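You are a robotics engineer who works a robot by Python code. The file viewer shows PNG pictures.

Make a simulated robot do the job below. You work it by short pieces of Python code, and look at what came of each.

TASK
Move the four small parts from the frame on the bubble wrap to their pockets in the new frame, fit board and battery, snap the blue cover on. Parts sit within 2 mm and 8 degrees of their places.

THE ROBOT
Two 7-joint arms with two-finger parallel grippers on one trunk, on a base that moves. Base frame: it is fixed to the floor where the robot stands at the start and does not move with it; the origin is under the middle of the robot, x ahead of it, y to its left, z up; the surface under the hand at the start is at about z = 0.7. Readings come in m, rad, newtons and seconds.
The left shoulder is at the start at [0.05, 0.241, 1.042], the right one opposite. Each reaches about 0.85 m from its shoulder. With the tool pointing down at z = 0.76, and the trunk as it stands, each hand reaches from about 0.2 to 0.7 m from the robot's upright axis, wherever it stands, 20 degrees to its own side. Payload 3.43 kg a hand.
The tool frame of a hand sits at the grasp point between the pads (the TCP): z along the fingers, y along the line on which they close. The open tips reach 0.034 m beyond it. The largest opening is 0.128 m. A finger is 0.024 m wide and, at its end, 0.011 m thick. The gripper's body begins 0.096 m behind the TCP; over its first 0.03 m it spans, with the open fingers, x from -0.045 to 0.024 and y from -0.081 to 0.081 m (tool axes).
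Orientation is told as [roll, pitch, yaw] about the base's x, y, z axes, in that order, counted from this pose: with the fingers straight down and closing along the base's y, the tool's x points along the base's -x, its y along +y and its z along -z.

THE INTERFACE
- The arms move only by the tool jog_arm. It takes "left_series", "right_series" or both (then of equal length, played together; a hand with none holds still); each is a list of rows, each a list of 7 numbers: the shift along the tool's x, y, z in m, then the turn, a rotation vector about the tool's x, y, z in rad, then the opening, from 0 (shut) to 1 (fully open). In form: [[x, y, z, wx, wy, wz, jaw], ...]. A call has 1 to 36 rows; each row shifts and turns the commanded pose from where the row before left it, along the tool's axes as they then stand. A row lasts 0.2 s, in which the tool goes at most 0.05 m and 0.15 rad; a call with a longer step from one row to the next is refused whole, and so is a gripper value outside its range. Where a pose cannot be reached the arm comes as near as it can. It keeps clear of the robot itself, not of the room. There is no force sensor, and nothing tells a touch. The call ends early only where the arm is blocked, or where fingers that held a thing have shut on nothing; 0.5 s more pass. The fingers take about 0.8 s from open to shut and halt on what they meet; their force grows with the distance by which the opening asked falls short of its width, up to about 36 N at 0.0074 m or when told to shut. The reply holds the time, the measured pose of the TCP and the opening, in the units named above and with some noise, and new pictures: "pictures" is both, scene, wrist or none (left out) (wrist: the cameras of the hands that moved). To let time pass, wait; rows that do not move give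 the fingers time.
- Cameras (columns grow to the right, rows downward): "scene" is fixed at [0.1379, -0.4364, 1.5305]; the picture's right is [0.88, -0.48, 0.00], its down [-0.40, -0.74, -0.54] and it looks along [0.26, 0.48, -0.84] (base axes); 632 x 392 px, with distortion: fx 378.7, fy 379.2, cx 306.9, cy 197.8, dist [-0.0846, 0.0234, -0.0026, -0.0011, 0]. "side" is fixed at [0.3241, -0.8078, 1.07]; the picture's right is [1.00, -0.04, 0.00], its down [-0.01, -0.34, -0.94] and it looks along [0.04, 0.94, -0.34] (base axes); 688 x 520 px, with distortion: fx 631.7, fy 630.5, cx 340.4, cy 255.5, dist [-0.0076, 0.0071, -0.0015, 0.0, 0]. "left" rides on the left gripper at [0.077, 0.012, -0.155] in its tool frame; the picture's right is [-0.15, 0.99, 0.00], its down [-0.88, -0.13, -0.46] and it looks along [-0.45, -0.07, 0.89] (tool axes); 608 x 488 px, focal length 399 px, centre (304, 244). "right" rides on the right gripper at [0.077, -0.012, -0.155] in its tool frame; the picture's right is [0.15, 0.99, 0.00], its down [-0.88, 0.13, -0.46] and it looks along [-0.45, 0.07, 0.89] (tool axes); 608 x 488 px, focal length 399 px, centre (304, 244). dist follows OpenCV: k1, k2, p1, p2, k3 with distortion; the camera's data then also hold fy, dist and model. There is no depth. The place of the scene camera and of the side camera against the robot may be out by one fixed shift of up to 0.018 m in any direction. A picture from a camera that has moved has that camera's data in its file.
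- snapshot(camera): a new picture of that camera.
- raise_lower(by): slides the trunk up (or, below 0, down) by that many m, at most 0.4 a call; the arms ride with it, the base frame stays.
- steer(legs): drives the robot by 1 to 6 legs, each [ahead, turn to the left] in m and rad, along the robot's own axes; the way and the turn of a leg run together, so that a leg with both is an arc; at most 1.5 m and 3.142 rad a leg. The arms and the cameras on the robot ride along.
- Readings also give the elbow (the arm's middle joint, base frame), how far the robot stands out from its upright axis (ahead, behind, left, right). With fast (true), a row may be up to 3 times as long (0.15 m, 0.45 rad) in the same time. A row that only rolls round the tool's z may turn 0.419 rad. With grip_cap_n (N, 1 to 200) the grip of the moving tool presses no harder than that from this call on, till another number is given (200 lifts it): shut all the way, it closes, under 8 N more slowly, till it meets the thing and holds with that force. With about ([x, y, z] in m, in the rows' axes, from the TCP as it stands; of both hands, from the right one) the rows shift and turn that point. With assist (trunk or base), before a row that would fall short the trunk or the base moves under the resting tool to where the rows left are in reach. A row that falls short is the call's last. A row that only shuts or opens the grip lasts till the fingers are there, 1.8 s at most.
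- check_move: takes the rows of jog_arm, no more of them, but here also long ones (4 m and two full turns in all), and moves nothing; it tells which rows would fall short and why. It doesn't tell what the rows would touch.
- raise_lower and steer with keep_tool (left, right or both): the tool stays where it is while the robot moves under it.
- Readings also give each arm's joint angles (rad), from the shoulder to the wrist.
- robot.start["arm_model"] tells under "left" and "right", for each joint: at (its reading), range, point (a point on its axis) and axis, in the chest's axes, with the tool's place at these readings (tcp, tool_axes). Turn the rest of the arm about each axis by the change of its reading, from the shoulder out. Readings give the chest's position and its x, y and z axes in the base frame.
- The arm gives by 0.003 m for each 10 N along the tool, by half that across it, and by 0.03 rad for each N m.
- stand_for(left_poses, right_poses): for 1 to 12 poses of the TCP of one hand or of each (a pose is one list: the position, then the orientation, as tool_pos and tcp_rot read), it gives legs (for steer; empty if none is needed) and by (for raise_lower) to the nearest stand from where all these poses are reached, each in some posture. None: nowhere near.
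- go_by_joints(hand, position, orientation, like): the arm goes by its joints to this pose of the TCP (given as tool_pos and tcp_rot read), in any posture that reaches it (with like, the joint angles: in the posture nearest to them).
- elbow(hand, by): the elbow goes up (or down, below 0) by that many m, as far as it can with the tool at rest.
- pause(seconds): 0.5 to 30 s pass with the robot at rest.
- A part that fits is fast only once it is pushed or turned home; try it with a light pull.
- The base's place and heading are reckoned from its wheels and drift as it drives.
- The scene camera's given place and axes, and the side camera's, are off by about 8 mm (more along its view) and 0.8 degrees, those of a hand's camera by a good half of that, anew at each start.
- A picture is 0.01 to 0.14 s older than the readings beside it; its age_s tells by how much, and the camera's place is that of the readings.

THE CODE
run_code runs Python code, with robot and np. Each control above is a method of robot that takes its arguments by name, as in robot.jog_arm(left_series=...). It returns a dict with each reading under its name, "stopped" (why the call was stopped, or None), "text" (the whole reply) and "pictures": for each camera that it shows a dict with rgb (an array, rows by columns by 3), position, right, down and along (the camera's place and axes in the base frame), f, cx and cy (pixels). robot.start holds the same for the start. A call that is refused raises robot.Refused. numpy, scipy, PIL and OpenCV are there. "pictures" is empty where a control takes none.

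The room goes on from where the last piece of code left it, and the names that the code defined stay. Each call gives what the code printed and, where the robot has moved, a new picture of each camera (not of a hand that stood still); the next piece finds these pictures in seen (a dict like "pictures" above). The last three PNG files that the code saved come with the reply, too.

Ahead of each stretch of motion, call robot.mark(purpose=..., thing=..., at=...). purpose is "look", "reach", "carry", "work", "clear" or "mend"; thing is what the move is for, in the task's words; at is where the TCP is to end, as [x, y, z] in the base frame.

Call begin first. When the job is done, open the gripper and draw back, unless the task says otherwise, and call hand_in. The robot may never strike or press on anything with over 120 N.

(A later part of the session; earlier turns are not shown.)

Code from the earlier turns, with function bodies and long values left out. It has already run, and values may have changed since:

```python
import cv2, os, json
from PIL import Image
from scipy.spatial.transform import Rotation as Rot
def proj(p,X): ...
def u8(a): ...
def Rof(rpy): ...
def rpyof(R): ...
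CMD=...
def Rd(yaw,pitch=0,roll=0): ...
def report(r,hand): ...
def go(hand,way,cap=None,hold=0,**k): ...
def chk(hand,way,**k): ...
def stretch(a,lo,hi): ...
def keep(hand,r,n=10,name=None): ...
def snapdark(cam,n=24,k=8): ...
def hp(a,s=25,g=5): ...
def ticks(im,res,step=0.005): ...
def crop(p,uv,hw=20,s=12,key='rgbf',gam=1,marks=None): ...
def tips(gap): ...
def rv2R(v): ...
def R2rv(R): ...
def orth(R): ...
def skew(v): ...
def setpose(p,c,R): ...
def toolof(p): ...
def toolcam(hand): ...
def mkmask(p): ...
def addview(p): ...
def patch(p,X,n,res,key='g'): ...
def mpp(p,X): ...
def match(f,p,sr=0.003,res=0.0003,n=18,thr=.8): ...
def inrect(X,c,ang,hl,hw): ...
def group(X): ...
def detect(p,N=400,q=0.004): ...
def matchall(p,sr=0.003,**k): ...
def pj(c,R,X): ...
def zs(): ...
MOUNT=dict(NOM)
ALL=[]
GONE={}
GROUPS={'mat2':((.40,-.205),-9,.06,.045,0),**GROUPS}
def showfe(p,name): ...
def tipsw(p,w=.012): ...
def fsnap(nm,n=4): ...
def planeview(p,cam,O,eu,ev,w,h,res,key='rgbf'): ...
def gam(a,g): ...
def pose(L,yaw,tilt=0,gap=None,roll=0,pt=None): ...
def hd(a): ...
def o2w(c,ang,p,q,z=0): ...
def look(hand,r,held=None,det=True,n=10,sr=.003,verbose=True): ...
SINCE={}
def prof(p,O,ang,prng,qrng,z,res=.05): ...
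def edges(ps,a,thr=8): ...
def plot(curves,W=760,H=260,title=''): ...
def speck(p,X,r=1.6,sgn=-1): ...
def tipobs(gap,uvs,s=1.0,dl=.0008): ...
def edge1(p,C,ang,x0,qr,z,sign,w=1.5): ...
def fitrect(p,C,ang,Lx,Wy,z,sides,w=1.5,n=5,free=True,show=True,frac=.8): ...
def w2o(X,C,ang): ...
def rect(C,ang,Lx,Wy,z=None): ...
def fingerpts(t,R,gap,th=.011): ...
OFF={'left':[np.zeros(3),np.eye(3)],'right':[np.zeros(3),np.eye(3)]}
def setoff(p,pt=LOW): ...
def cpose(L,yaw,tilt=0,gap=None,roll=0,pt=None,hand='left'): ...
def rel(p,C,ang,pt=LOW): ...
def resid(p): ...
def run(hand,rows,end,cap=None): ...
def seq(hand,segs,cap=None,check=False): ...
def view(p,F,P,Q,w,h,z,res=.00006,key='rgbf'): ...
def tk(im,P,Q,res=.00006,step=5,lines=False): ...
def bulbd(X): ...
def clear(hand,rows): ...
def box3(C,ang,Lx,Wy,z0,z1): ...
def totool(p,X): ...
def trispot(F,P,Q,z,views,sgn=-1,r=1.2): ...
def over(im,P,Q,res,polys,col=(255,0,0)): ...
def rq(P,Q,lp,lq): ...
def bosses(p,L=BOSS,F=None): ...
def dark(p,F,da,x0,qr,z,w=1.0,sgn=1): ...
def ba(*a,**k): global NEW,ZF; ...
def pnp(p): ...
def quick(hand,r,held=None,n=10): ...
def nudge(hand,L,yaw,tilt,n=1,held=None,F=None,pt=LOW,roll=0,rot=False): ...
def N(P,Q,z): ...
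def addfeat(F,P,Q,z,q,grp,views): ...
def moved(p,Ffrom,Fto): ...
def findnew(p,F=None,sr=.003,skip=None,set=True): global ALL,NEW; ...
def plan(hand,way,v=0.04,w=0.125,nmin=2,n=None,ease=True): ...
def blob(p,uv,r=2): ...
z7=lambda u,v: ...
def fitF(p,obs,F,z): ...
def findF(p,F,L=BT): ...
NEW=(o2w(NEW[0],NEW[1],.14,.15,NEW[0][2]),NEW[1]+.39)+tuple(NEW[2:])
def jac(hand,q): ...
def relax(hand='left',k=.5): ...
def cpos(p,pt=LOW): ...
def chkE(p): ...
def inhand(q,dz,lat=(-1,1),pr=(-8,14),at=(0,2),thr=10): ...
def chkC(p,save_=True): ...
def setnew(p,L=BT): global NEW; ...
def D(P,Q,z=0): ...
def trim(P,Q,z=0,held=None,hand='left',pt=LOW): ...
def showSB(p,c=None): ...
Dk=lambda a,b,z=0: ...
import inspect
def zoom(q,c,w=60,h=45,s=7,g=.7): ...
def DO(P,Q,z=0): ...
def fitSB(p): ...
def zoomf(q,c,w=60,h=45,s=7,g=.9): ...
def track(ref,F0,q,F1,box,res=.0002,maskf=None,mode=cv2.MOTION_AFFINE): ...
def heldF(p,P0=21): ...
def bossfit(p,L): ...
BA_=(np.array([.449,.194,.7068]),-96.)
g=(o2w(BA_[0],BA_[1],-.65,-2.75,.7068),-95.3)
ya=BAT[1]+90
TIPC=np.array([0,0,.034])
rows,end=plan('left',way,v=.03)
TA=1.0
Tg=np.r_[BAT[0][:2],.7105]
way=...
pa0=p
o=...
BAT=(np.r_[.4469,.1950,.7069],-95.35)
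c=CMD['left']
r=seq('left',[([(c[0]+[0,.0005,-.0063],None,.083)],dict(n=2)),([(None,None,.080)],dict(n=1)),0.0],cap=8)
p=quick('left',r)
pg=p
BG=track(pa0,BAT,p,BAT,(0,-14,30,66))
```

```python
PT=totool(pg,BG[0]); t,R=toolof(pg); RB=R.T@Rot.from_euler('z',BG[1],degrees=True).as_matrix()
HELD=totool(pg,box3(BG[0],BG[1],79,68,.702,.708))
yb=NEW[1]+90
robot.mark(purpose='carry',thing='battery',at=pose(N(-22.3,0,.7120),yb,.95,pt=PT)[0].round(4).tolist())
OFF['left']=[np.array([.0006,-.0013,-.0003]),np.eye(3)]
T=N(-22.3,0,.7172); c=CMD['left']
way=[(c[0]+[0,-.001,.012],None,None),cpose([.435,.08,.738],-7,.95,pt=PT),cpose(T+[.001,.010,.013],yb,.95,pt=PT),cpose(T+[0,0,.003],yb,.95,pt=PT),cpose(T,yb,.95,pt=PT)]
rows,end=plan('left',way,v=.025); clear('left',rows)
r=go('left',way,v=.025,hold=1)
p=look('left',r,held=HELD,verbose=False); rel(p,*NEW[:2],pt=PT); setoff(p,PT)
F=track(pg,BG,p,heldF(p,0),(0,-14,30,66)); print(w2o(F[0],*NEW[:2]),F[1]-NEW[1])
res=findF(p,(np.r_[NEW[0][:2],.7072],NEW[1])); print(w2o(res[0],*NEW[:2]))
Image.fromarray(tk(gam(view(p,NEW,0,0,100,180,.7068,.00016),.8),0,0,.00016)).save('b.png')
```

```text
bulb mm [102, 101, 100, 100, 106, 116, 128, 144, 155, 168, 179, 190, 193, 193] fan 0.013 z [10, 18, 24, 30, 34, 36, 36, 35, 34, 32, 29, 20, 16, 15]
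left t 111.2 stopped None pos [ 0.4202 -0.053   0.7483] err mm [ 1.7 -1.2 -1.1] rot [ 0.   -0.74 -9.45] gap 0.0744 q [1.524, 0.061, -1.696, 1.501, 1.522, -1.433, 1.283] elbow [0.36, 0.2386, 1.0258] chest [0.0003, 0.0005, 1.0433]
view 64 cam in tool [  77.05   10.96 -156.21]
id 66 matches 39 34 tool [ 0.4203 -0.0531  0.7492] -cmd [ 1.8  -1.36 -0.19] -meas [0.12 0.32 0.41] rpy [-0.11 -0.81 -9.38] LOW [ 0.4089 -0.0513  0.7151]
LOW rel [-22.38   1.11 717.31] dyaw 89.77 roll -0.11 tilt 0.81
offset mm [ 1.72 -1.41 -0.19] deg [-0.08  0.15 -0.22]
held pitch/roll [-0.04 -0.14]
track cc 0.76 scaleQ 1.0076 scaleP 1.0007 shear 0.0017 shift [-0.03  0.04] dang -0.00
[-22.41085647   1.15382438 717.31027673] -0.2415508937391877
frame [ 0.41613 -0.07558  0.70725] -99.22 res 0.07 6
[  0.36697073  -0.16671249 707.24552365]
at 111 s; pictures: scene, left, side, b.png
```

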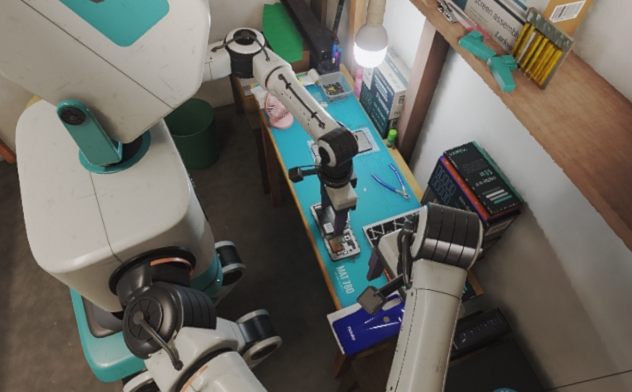

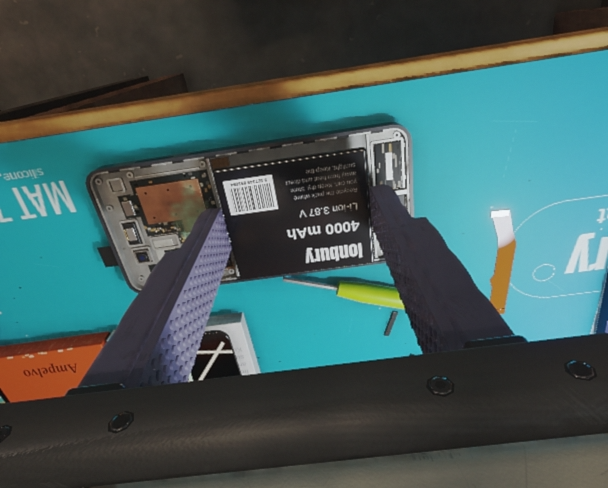

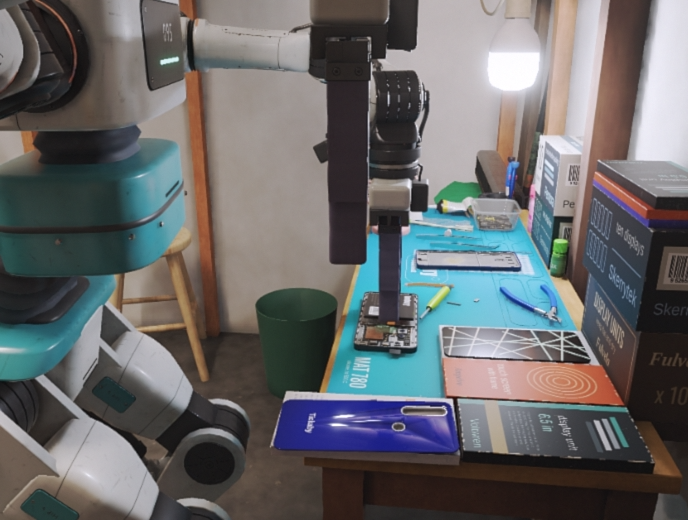

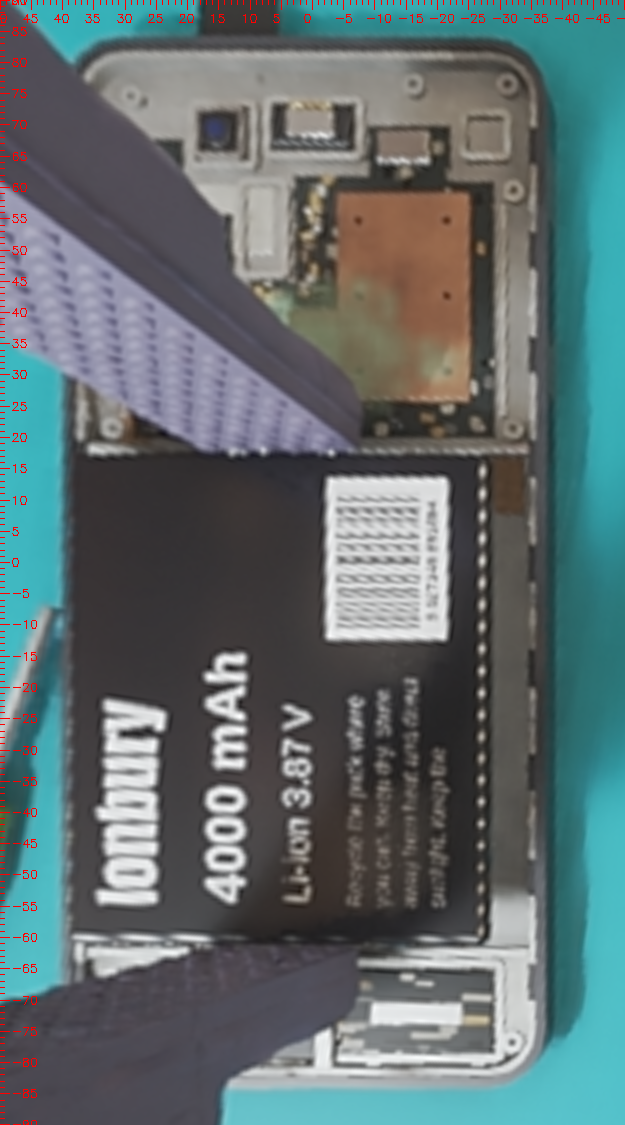

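```python
NEW=(np.r_[res[0][:2],NEW[0][2]],res[1])+tuple(NEW[2:]); yb=NEW[1]+90
relax(k=.7); OFF['left'][0][2]=-.0001
r=go('left',[cpose(N(-22.5,0,.7150),yb,.95,pt=PT),cpose(N(-22.5,0,.7124),yb,.95,pt=PT)],n=3,hold=1)
p=quick('left',r,held=HELD); rel(p,*NEW[:2],pt=PT); setoff(p,PT)
res=findF(p,(np.r_[NEW[0][:2],.7072],NEW[1])); print(w2o(res[0],*NEW[:2]))
for i in (54,66):
    c=prof(ALL[i],NEW[0],NEW[1],(-67,-58),(-32,-29),.7078); print(i,c[2],edges(c[0],c[1],8))
c=prof(ALL[66],NEW[0],NEW[1],(13,22),(-31,-29),.7078); print(c[2],edges(c[0],c[1],8))
```

```text
left t 112.2 stopped None pos [ 0.4192 -0.0527  0.745 ] err mm [ 1.7 -0.5  0.6] rot [ 0.11 -0.97 -9.  ] gap 0.0744 q [1.517, 0.059, -1.703, 1.503, 1.51, -1.429, 1.295] elbow [0.3604, 0.2402, 1.0243] chest [0.0003, 0.0005, 1.0433]
view 65 cam in tool [  77.31   10.84 -154.52]
id 67 matches 35 32 -meas [ 0.35  0.17 -0.41] LOW [ 0.408 -0.051  0.71 ]
LOW rel [-23.03   0.3  712.25] dyaw 90.23 roll 0.15 tilt 0.98
offset mm [ 1.8  -0.64 -0.25] deg [0.06 0.1  0.  ]
frame [ 0.41618 -0.0756   0.70724] -99.22 res 0.05 5
[  0.01408235   0.04782734 707.24190651]
54 0.14553838495624538 [(-66.7, -10), (-65.65, 16), (-64.55, -17), (-63.5, 72), (-61.95, 52), (-59.4, 9)]
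66 -0.13314916392795445 [(-65.05, 19), (-64.1, -31), (-63.15, 58), (-62.15, -142), (-61.45, 55), (-59.7, 10)]
0.2723957244207179 [(16.9, 92), (18.05, -45), (19.65, 19)]
at 112 s; pictures: scene, left, side
```

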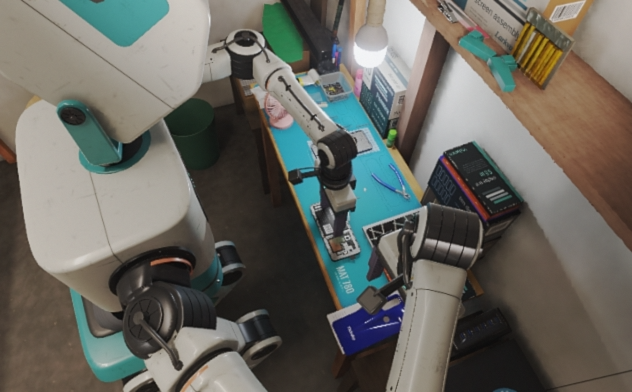

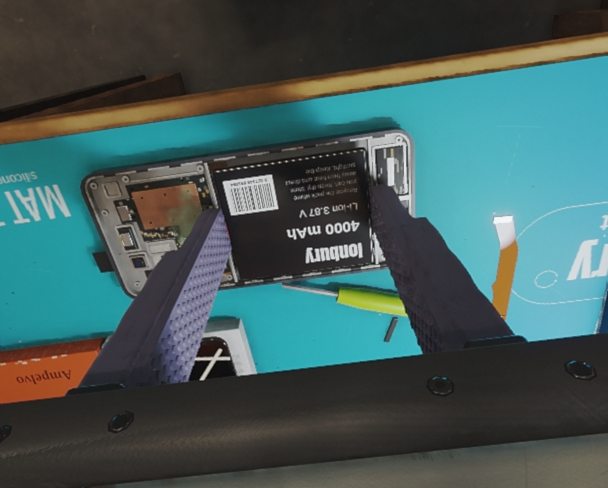

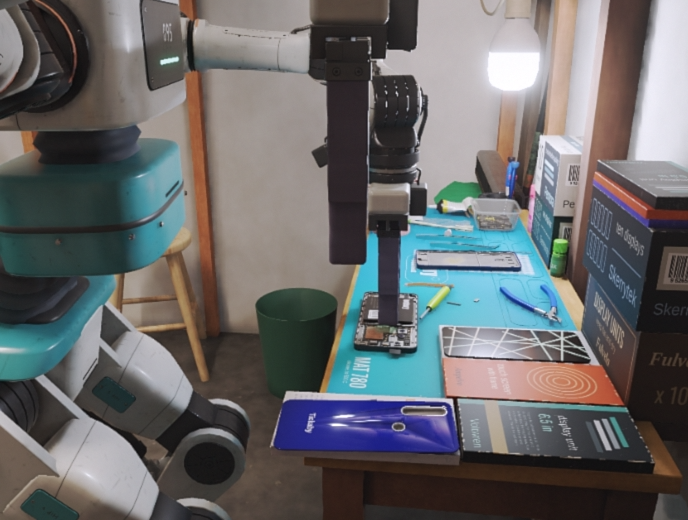

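```python
r=seq('left',[0.080])
p=quick('left',r,held=HELD); setoff(p)
res=findF(p,(np.r_[NEW[0][:2],.7072],NEW[1])); print(w2o(res[0],*NEW[:2]))
for z in (.7098,.7104):
    F=track(ALL[67],heldF(ALL[67],0),p,(N(-23,.3,z),NEW[1]),(0,0,56,66)); print(w2o(F[0],*NEW[:2]),F[1]-NEW[1])
Image.fromarray(tk(gam(view(p,NEW,0,0,100,180,.7099,.00016),.8),0,0,.00016)).save('b.png')
CV=(np.array([.365,-.32,.717]),-5.)
for q in ALL:
    uv=proj(q,np.array([o2w(CV[0],CV[1],a,b,.717) for a in(-82,82) for b in (-37,37)]))
    ok=[int(0<u<607 and 0<v<440) for u,v in uv]
    if sum(ok)>=2: print(q['id'],q['hand'],ok,(q['position']-CV[0]).round(3))
Image.fromarray(u8(ALL[2]['rgbf'])).resize((1216,976),Image.BICUBIC).save('a.png')
```

```text
left t 113.0 stopped None pos [ 0.4193 -0.0527  0.745 ] err mm [ 1.8 -0.5  0.6] rot [ 0.11 -0.97 -9.  ] gap 0.0796 q [1.517, 0.059, -1.703, 1.503, 1.51, -1.429, 1.295] elbow [0.3604, 0.2402, 1.0243] chest [0.0007, -0.0006, 1.0427]
view 66 cam in tool [  77.43   10.92 -154.52]
id 68 matches 36 32 -meas [ 0.4  0.2 -0.4] LOW [ 0.4081 -0.0509  0.71  ]
offset mm [ 1.87 -0.57 -0.21] deg [ 0.05  0.12 -0.01]
frame [ 0.41622 -0.0756   0.70722] -99.24 res 0.07 6
[  0.00087926   0.09420184 707.22134283]
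held pitch/roll [-0.31  0.02]
track cc 0.98 scaleQ 0.9998 scaleP 0.9992 shear 0.0026 shift [-0.21  0.02] dang 0.25
[-23.21418004   0.31822984 709.8       ] 0.2483063181862235
held pitch/roll [-0.31  0.02]
track cc 0.98 scaleQ 0.9968 scaleP 0.9962 shear 0.0025 shift [-0.25 -0.24] dang 0.25
[-23.25172422   0.05580515 710.4       ] 0.24741044688380498
1 right [0, 0, 1, 1] [-0.005  0.236  0.452]
2 right [1, 1, 1, 1] [-0.091 -0.04   0.394]
25 left [0, 0, 1, 1] [-0.109  0.213  0.135]
26 left [0, 0, 1, 1] [-0.11   0.214  0.13 ]
27 left [0, 0, 1, 1] [-0.109  0.214  0.13 ]
32 left [1, 1, 1, 1] [0.088 0.304 0.152]
33 left [1, 1, 1, 1] [0.087 0.304 0.148]
34 left [1, 1, 1, 1] [0.09  0.304 0.148]
35 left [1, 1, 1, 1] [0.089 0.304 0.148]
36 left [1, 1, 1, 1] [0.089 0.304 0.148]
at 113 s; pictures: scene, left, side, b.png, a.png
```

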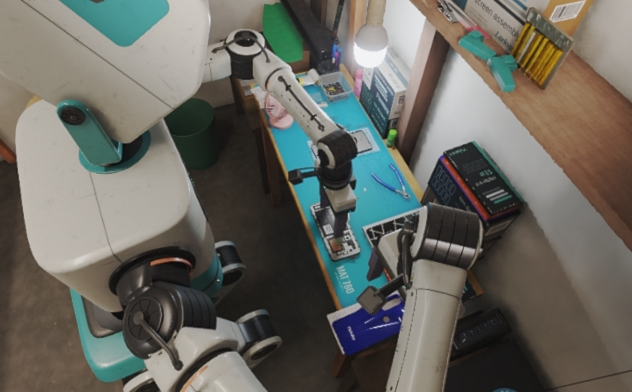

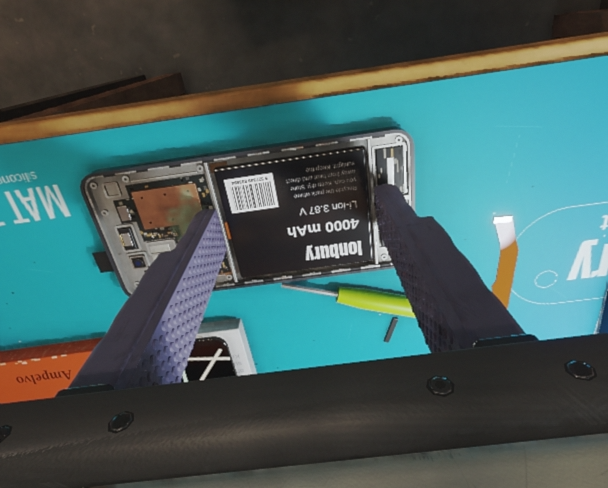

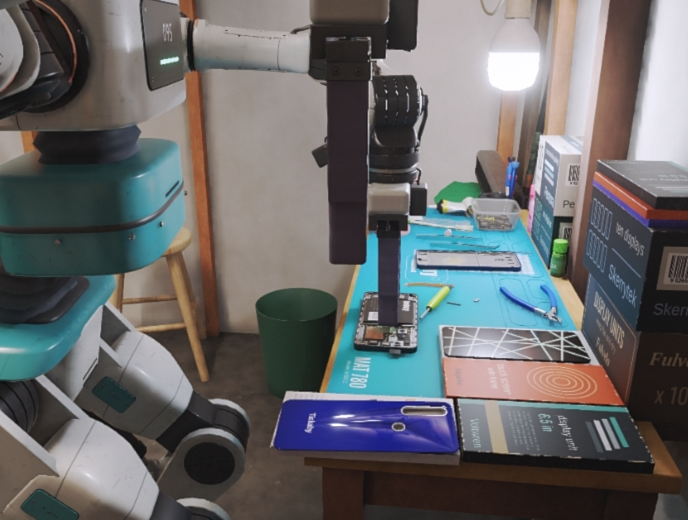

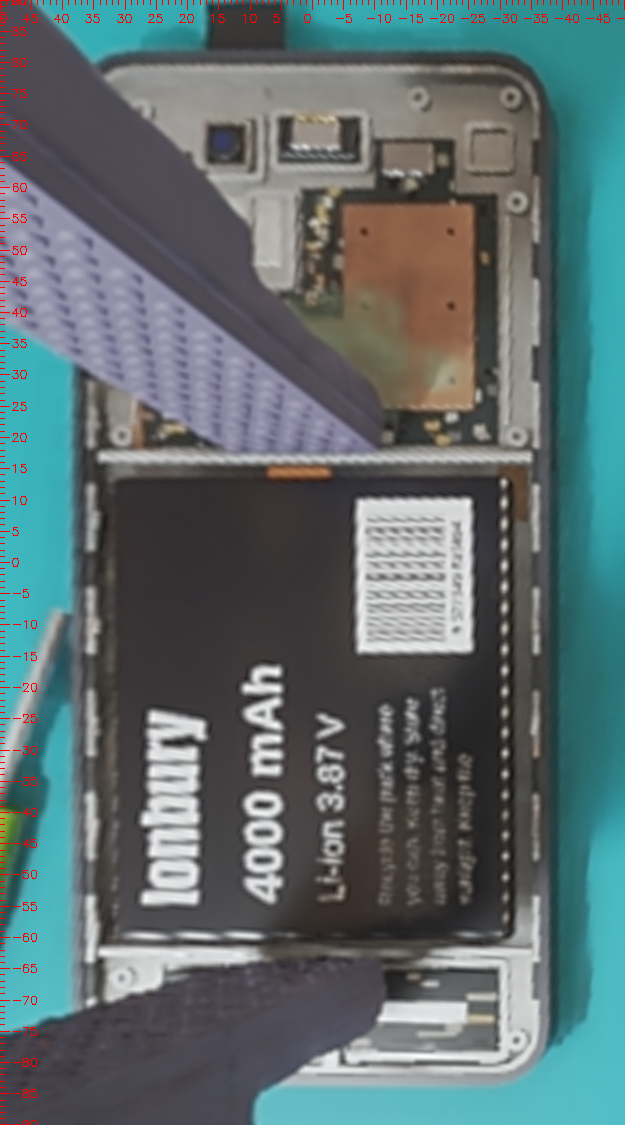

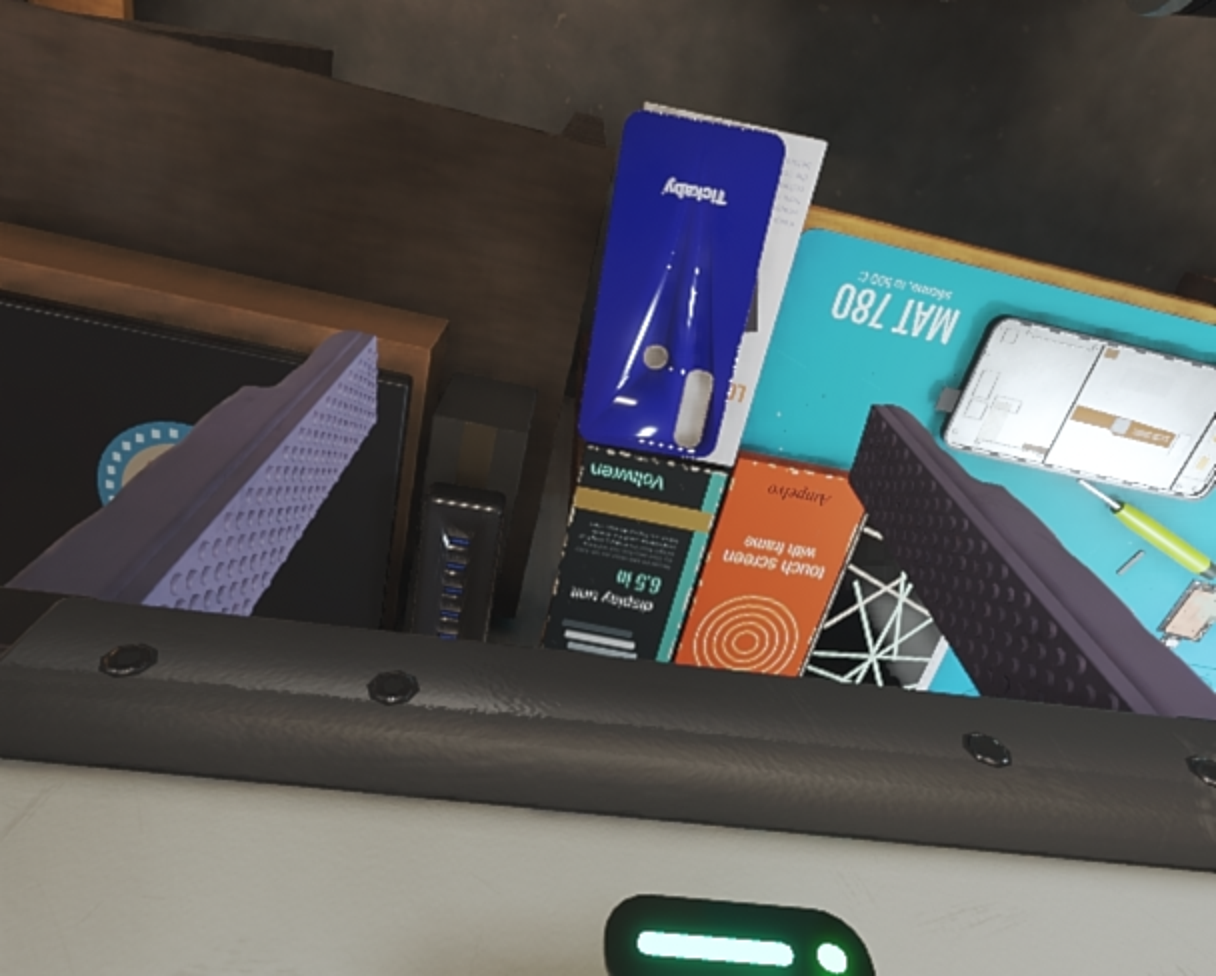

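```python
s=fsnap('side',8); sc=fsnap('scene',8)
def zoomr(q,c,w=60,h=45,s=7,g=.8,flip=True):
    uv=proj(q,c); M=np.array([[s,0,-(uv[0]-w)*s],[0,s,-(uv[1]-h)*s]],float); im=cv2.warpAffine(q['rgbf'].astype(np.float32),M,(int(2*w*s),int(2*h*s)),flags=cv2.INTER_CUBIC); im=u8(gam(np.clip(im,0,255),g))
    return im[::-1,::-1].copy() if flip else im
Image.fromarray(np.vstack([zoomr(s,CV[0],110,45,6,flip=False),zoomr(ALL[36],CV[0],110,45,6),zoomr(ALL[25],o2w(CV[0],CV[1],45,10,.717),110,60,6)])).save('a.png')
ims=[tk(gam(view(q,CV,0,0,120,200,.716,.00025),.8),0,0,.00025,step=10) for q in [ALL[2],ALL[25],ALL[36],s]]
Image.fromarray(np.hstack(ims)).save('b.png')
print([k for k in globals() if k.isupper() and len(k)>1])
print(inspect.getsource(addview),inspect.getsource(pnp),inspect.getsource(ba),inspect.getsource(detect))
```

```text
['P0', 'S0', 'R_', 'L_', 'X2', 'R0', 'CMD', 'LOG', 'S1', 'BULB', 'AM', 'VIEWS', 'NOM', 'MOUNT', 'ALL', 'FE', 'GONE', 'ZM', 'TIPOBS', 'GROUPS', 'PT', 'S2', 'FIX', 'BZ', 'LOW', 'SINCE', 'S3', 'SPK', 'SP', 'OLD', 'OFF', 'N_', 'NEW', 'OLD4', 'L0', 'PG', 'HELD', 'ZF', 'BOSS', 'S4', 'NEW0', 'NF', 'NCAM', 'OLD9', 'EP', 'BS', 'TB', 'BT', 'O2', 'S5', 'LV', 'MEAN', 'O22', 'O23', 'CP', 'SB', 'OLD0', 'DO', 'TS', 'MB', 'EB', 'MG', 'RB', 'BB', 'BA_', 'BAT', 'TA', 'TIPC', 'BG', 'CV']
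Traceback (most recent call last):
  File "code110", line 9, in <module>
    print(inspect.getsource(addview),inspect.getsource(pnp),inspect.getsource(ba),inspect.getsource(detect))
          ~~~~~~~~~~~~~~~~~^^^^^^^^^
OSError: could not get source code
at 113 s; pictures: a.png, b.png
```

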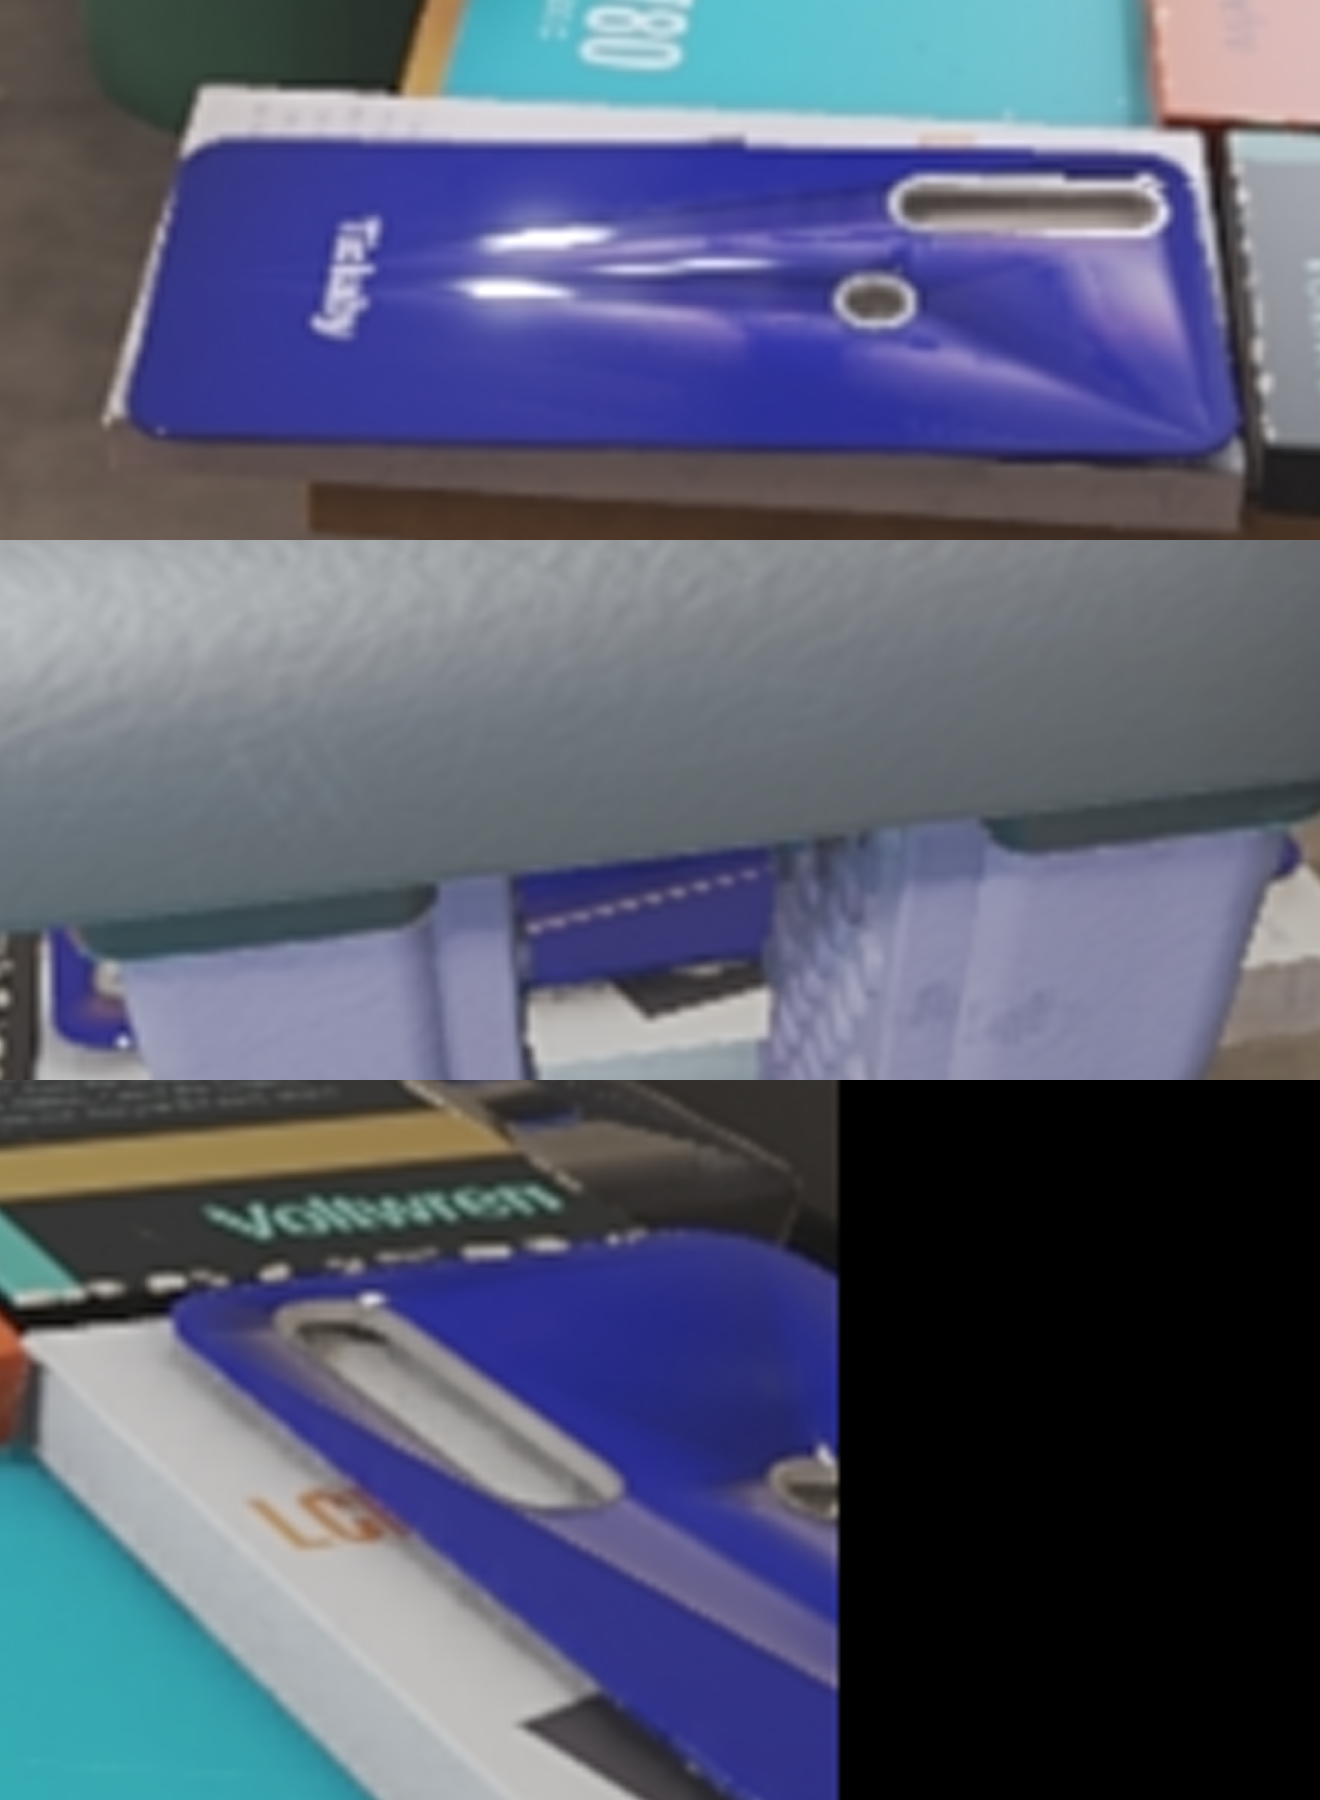

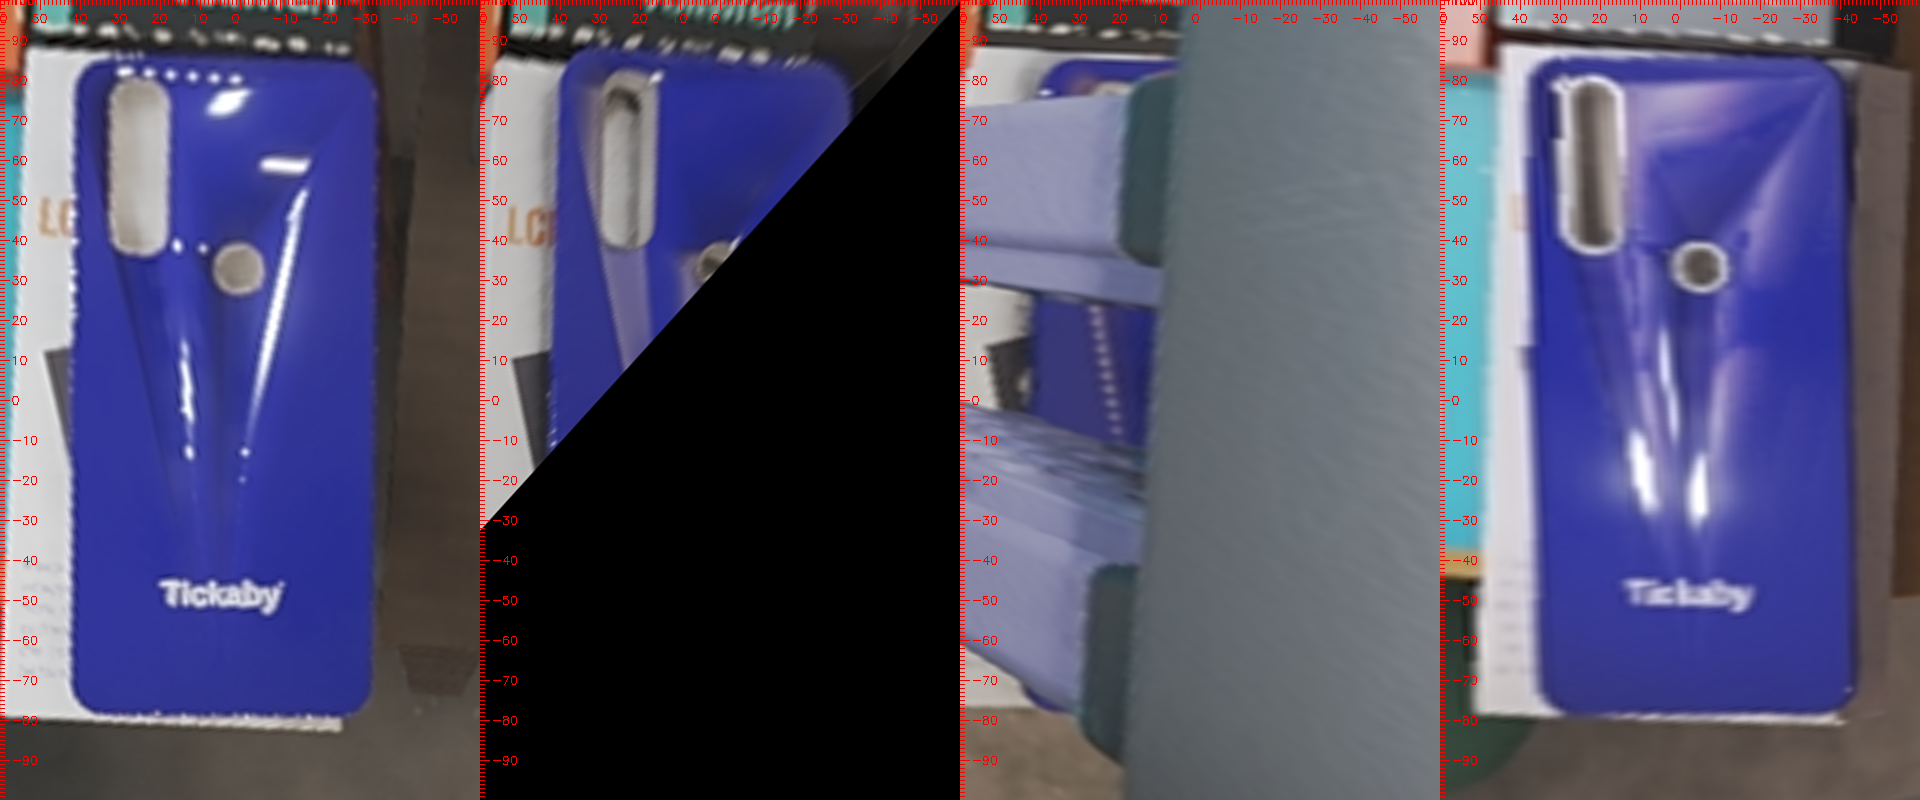

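```python
def bluech(q):
    q2=dict(q); a=q['rgbf'].astype(np.float32); q2['rgbf']=np.repeat(200-(a[...,2:3]-a[...,1:2]),3,2); return q2
g=(o2w(CV[0],CV[1],3.6,3,.7163),-5.7)
o=fitrect(bluech(ALL[2]),g[0],g[1],165,75.5,.7163,{0:(1,(-25,25)),1:(1,(-68,68)),2:(1,(-25,25)),3:(1,(-68,68))},w=2)
CV=(o[0],o[1])
print(MOUNT,GROUPS,GONE,SINCE)
TC=1.0
Th=np.r_[CV[0][:2],.7245]
OFF['right']=[np.array([.0007,.0004,0.]),np.eye(3)]
wr=[cpose(Th+[0,-.002,.02],CV[1],TC,.092,pt=TIPC,hand='right'),cpose(Th+[0,0,.003],CV[1],TC,.090,pt=TIPC,hand='right'),cpose(Th,CV[1],TC,.090,pt=TIPC,hand='right')]
c=CMD['left']; wl=[(c[0]+[0,0.001,.02],None,None),(np.array([.39,.17,.86]),None,None)]
rr,er=plan('right',wr,v=.025,n=12); rl,el=plan('left',wl,v=.025,n=12); print(len(rr),len(rl)); clear('left',rl)
print(robot.check_move(left_series=rl,right_series=rr)['text'])
```

```text
rect [ 0.3686  -0.31621  0.7163 ] ang -5.51 L 164.38 W 75.29 res 0.19 20
{'left': (array([ 0.07985652,  0.01291891, -0.15701313]), array([[-0.14372996, -0.88292932, -0.44696477],
       [ 0.98955415, -0.13331466, -0.05486151],
       [-0.01114812, -0.45018109,  0.89286769]])), 'right': (array([ 0.07572444, -0.01665548, -0.16333823]), array([[ 0.14372976, -0.88286569, -0.44709051],
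       [ 0.98955968,  0.12335679,  0.07453009],
       [-0.01064841, -0.45313494,  0.89137834]]))} {'mat2': ((0.4, -0.205), -9, 0.06, 0.045, 0), 'new': ((0.417, -0.075), -99, 0.092, 0.044, 0.004), 'board': ((0.548, 0.045), -10, 0.034, 0.034, 0.002), '_flex': ((0.49, 0.047), 0, 0.045, 0.016, 0), 'bat': ((0.447, 0.188), -6, 0.039, 0.044, 0.004), '_parts': ((0.575, 0.145), -10, 0.06, 0.028, 0.006), 'old': ((0.577, 0.14), -10, 0.088, 0.044, 0.006), 'cover': ((0.365, -0.32), -5, 0.088, 0.044, 0.015), '_fan': ((0.5, 0.35), 0, 0.08, 0.09, 0), 'box': ((0.46, -0.25), -9, 0.2, 0.14, 0.012), 'mat': ((0.53, 0.05), -9, 0.165, 0.36, 0)} {'old': 6, 'new': 21, 'board': 57, 'bat': 65} {}
12 12
bulb mm [192, 185, 177, 168, 159, 150, 143, 139, 140, 148, 150, 153] fan 0.136 z [19, 34, 48, 63, 77, 89, 100, 110, 118, 123, 125, 126]
every row is in reach
at 113 s; pictures: scene, side
```

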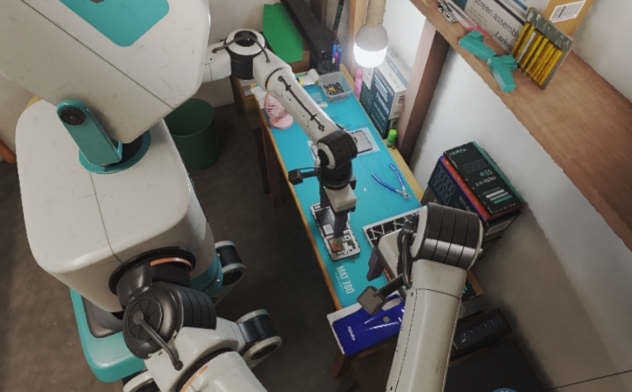

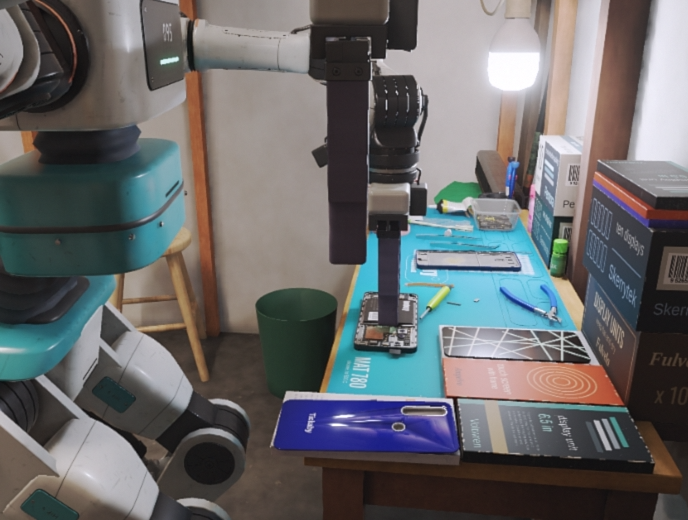

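```python
def both(wl,wr,n,cap=None,hold=0):
    rr,er=plan('right',wr,v=.025,n=n); rl,el=plan('left',wl,v=.025,n=n); assert len(rr)==len(rl)
    rr+=[[0,0,0,0,0,0,rr[-1][6]]]*hold; rl+=[[0,0,0,0,0,0,rl[-1][6]]]*hold
    kw=dict(grip_cap_n=cap) if cap else {}
    r=robot.jog_arm(left_series=rl,right_series=rr,pictures='wrist',**kw); CMD['left']=el; CMD['right']=er; report(r,'left'); report(r,'right')
    if r['stopped'] or 'short' in r['text']: print(r['text'])
    return r
robot.mark(purpose='clear',thing='battery (left hand draws back, right hand starts for the blue cover)',at=[.39,.17,.86])
r=both([(c[0]+[0,0.001,.02],None,None),(np.array([.412,.035,.815]),None,None)],[(np.array([.361,-.330,.845]),Rd(-5.3,-.5,0),.108)],6)
pl=look('left',r,verbose=False); pr=look('right',r,sr=.005,verbose=False)
res=findF(pl,(np.r_[NEW[0][:2],.7072],NEW[1])); print(w2o(res[0],*NEW[:2]))
Image.fromarray(np.hstack([tk(gam(view(q,NEW,0,0,90,180,.7075,.00016),.8),0,0,.00016) for q in (pl,pr)])).save('b.png')
```

```text
left t 115.0 stopped None pos [0.4122 0.0347 0.8151] err mm [ 0.2 -0.3  0.1] rot [ 0.11 -0.97 -9.  ] gap 0.0796 q [1.635, 0.349, -1.618, 1.784, 1.609, -1.531, 1.276] elbow [0.3476, 0.3238, 1.0603] chest [0.0007, -0.0006, 1.0425]
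right t 115.0 stopped None pos [ 0.3605 -0.3276  0.8423] err mm [-0.5  2.4 -2.7] rot [ 0.06 -0.52 -5.1 ] gap 0.1073 q [1.735, 1.326, -1.621, 2.159, -1.484, 1.632, -2.218] elbow [0.1396, -0.5384, 1.0602] chest [0.0007, -0.0006, 1.0425]
view 67 cam in tool [  76.08   11.34 -154.39]
id 69 matches 25 21 tool [0.4123 0.0341 0.814 ] -cmd [ 0.34 -0.86 -1.  ] -meas [-0.25 -0.34 -0.63] rpy [ 0.12 -0.89 -9.02] LOW [0.401  0.036  0.7798]
view 2 cam in tool [  75.58  -12.44 -156.4 ]
id 70 matches 89 84 tool [ 0.3613 -0.3281  0.8433] -cmd [ 0.32  1.91 -1.71] -meas [ 0.18 -0.04  0.44] rpy [ 0.12 -0.51 -5.11] LOW [ 0.3497 -0.327   0.8092]
frame [ 0.41617 -0.07563  0.70719] -99.18 res 0.2 9
[  0.01907002   0.06684276 707.19164692]
at 115 s; pictures: scene, right, left, side, b.png
```

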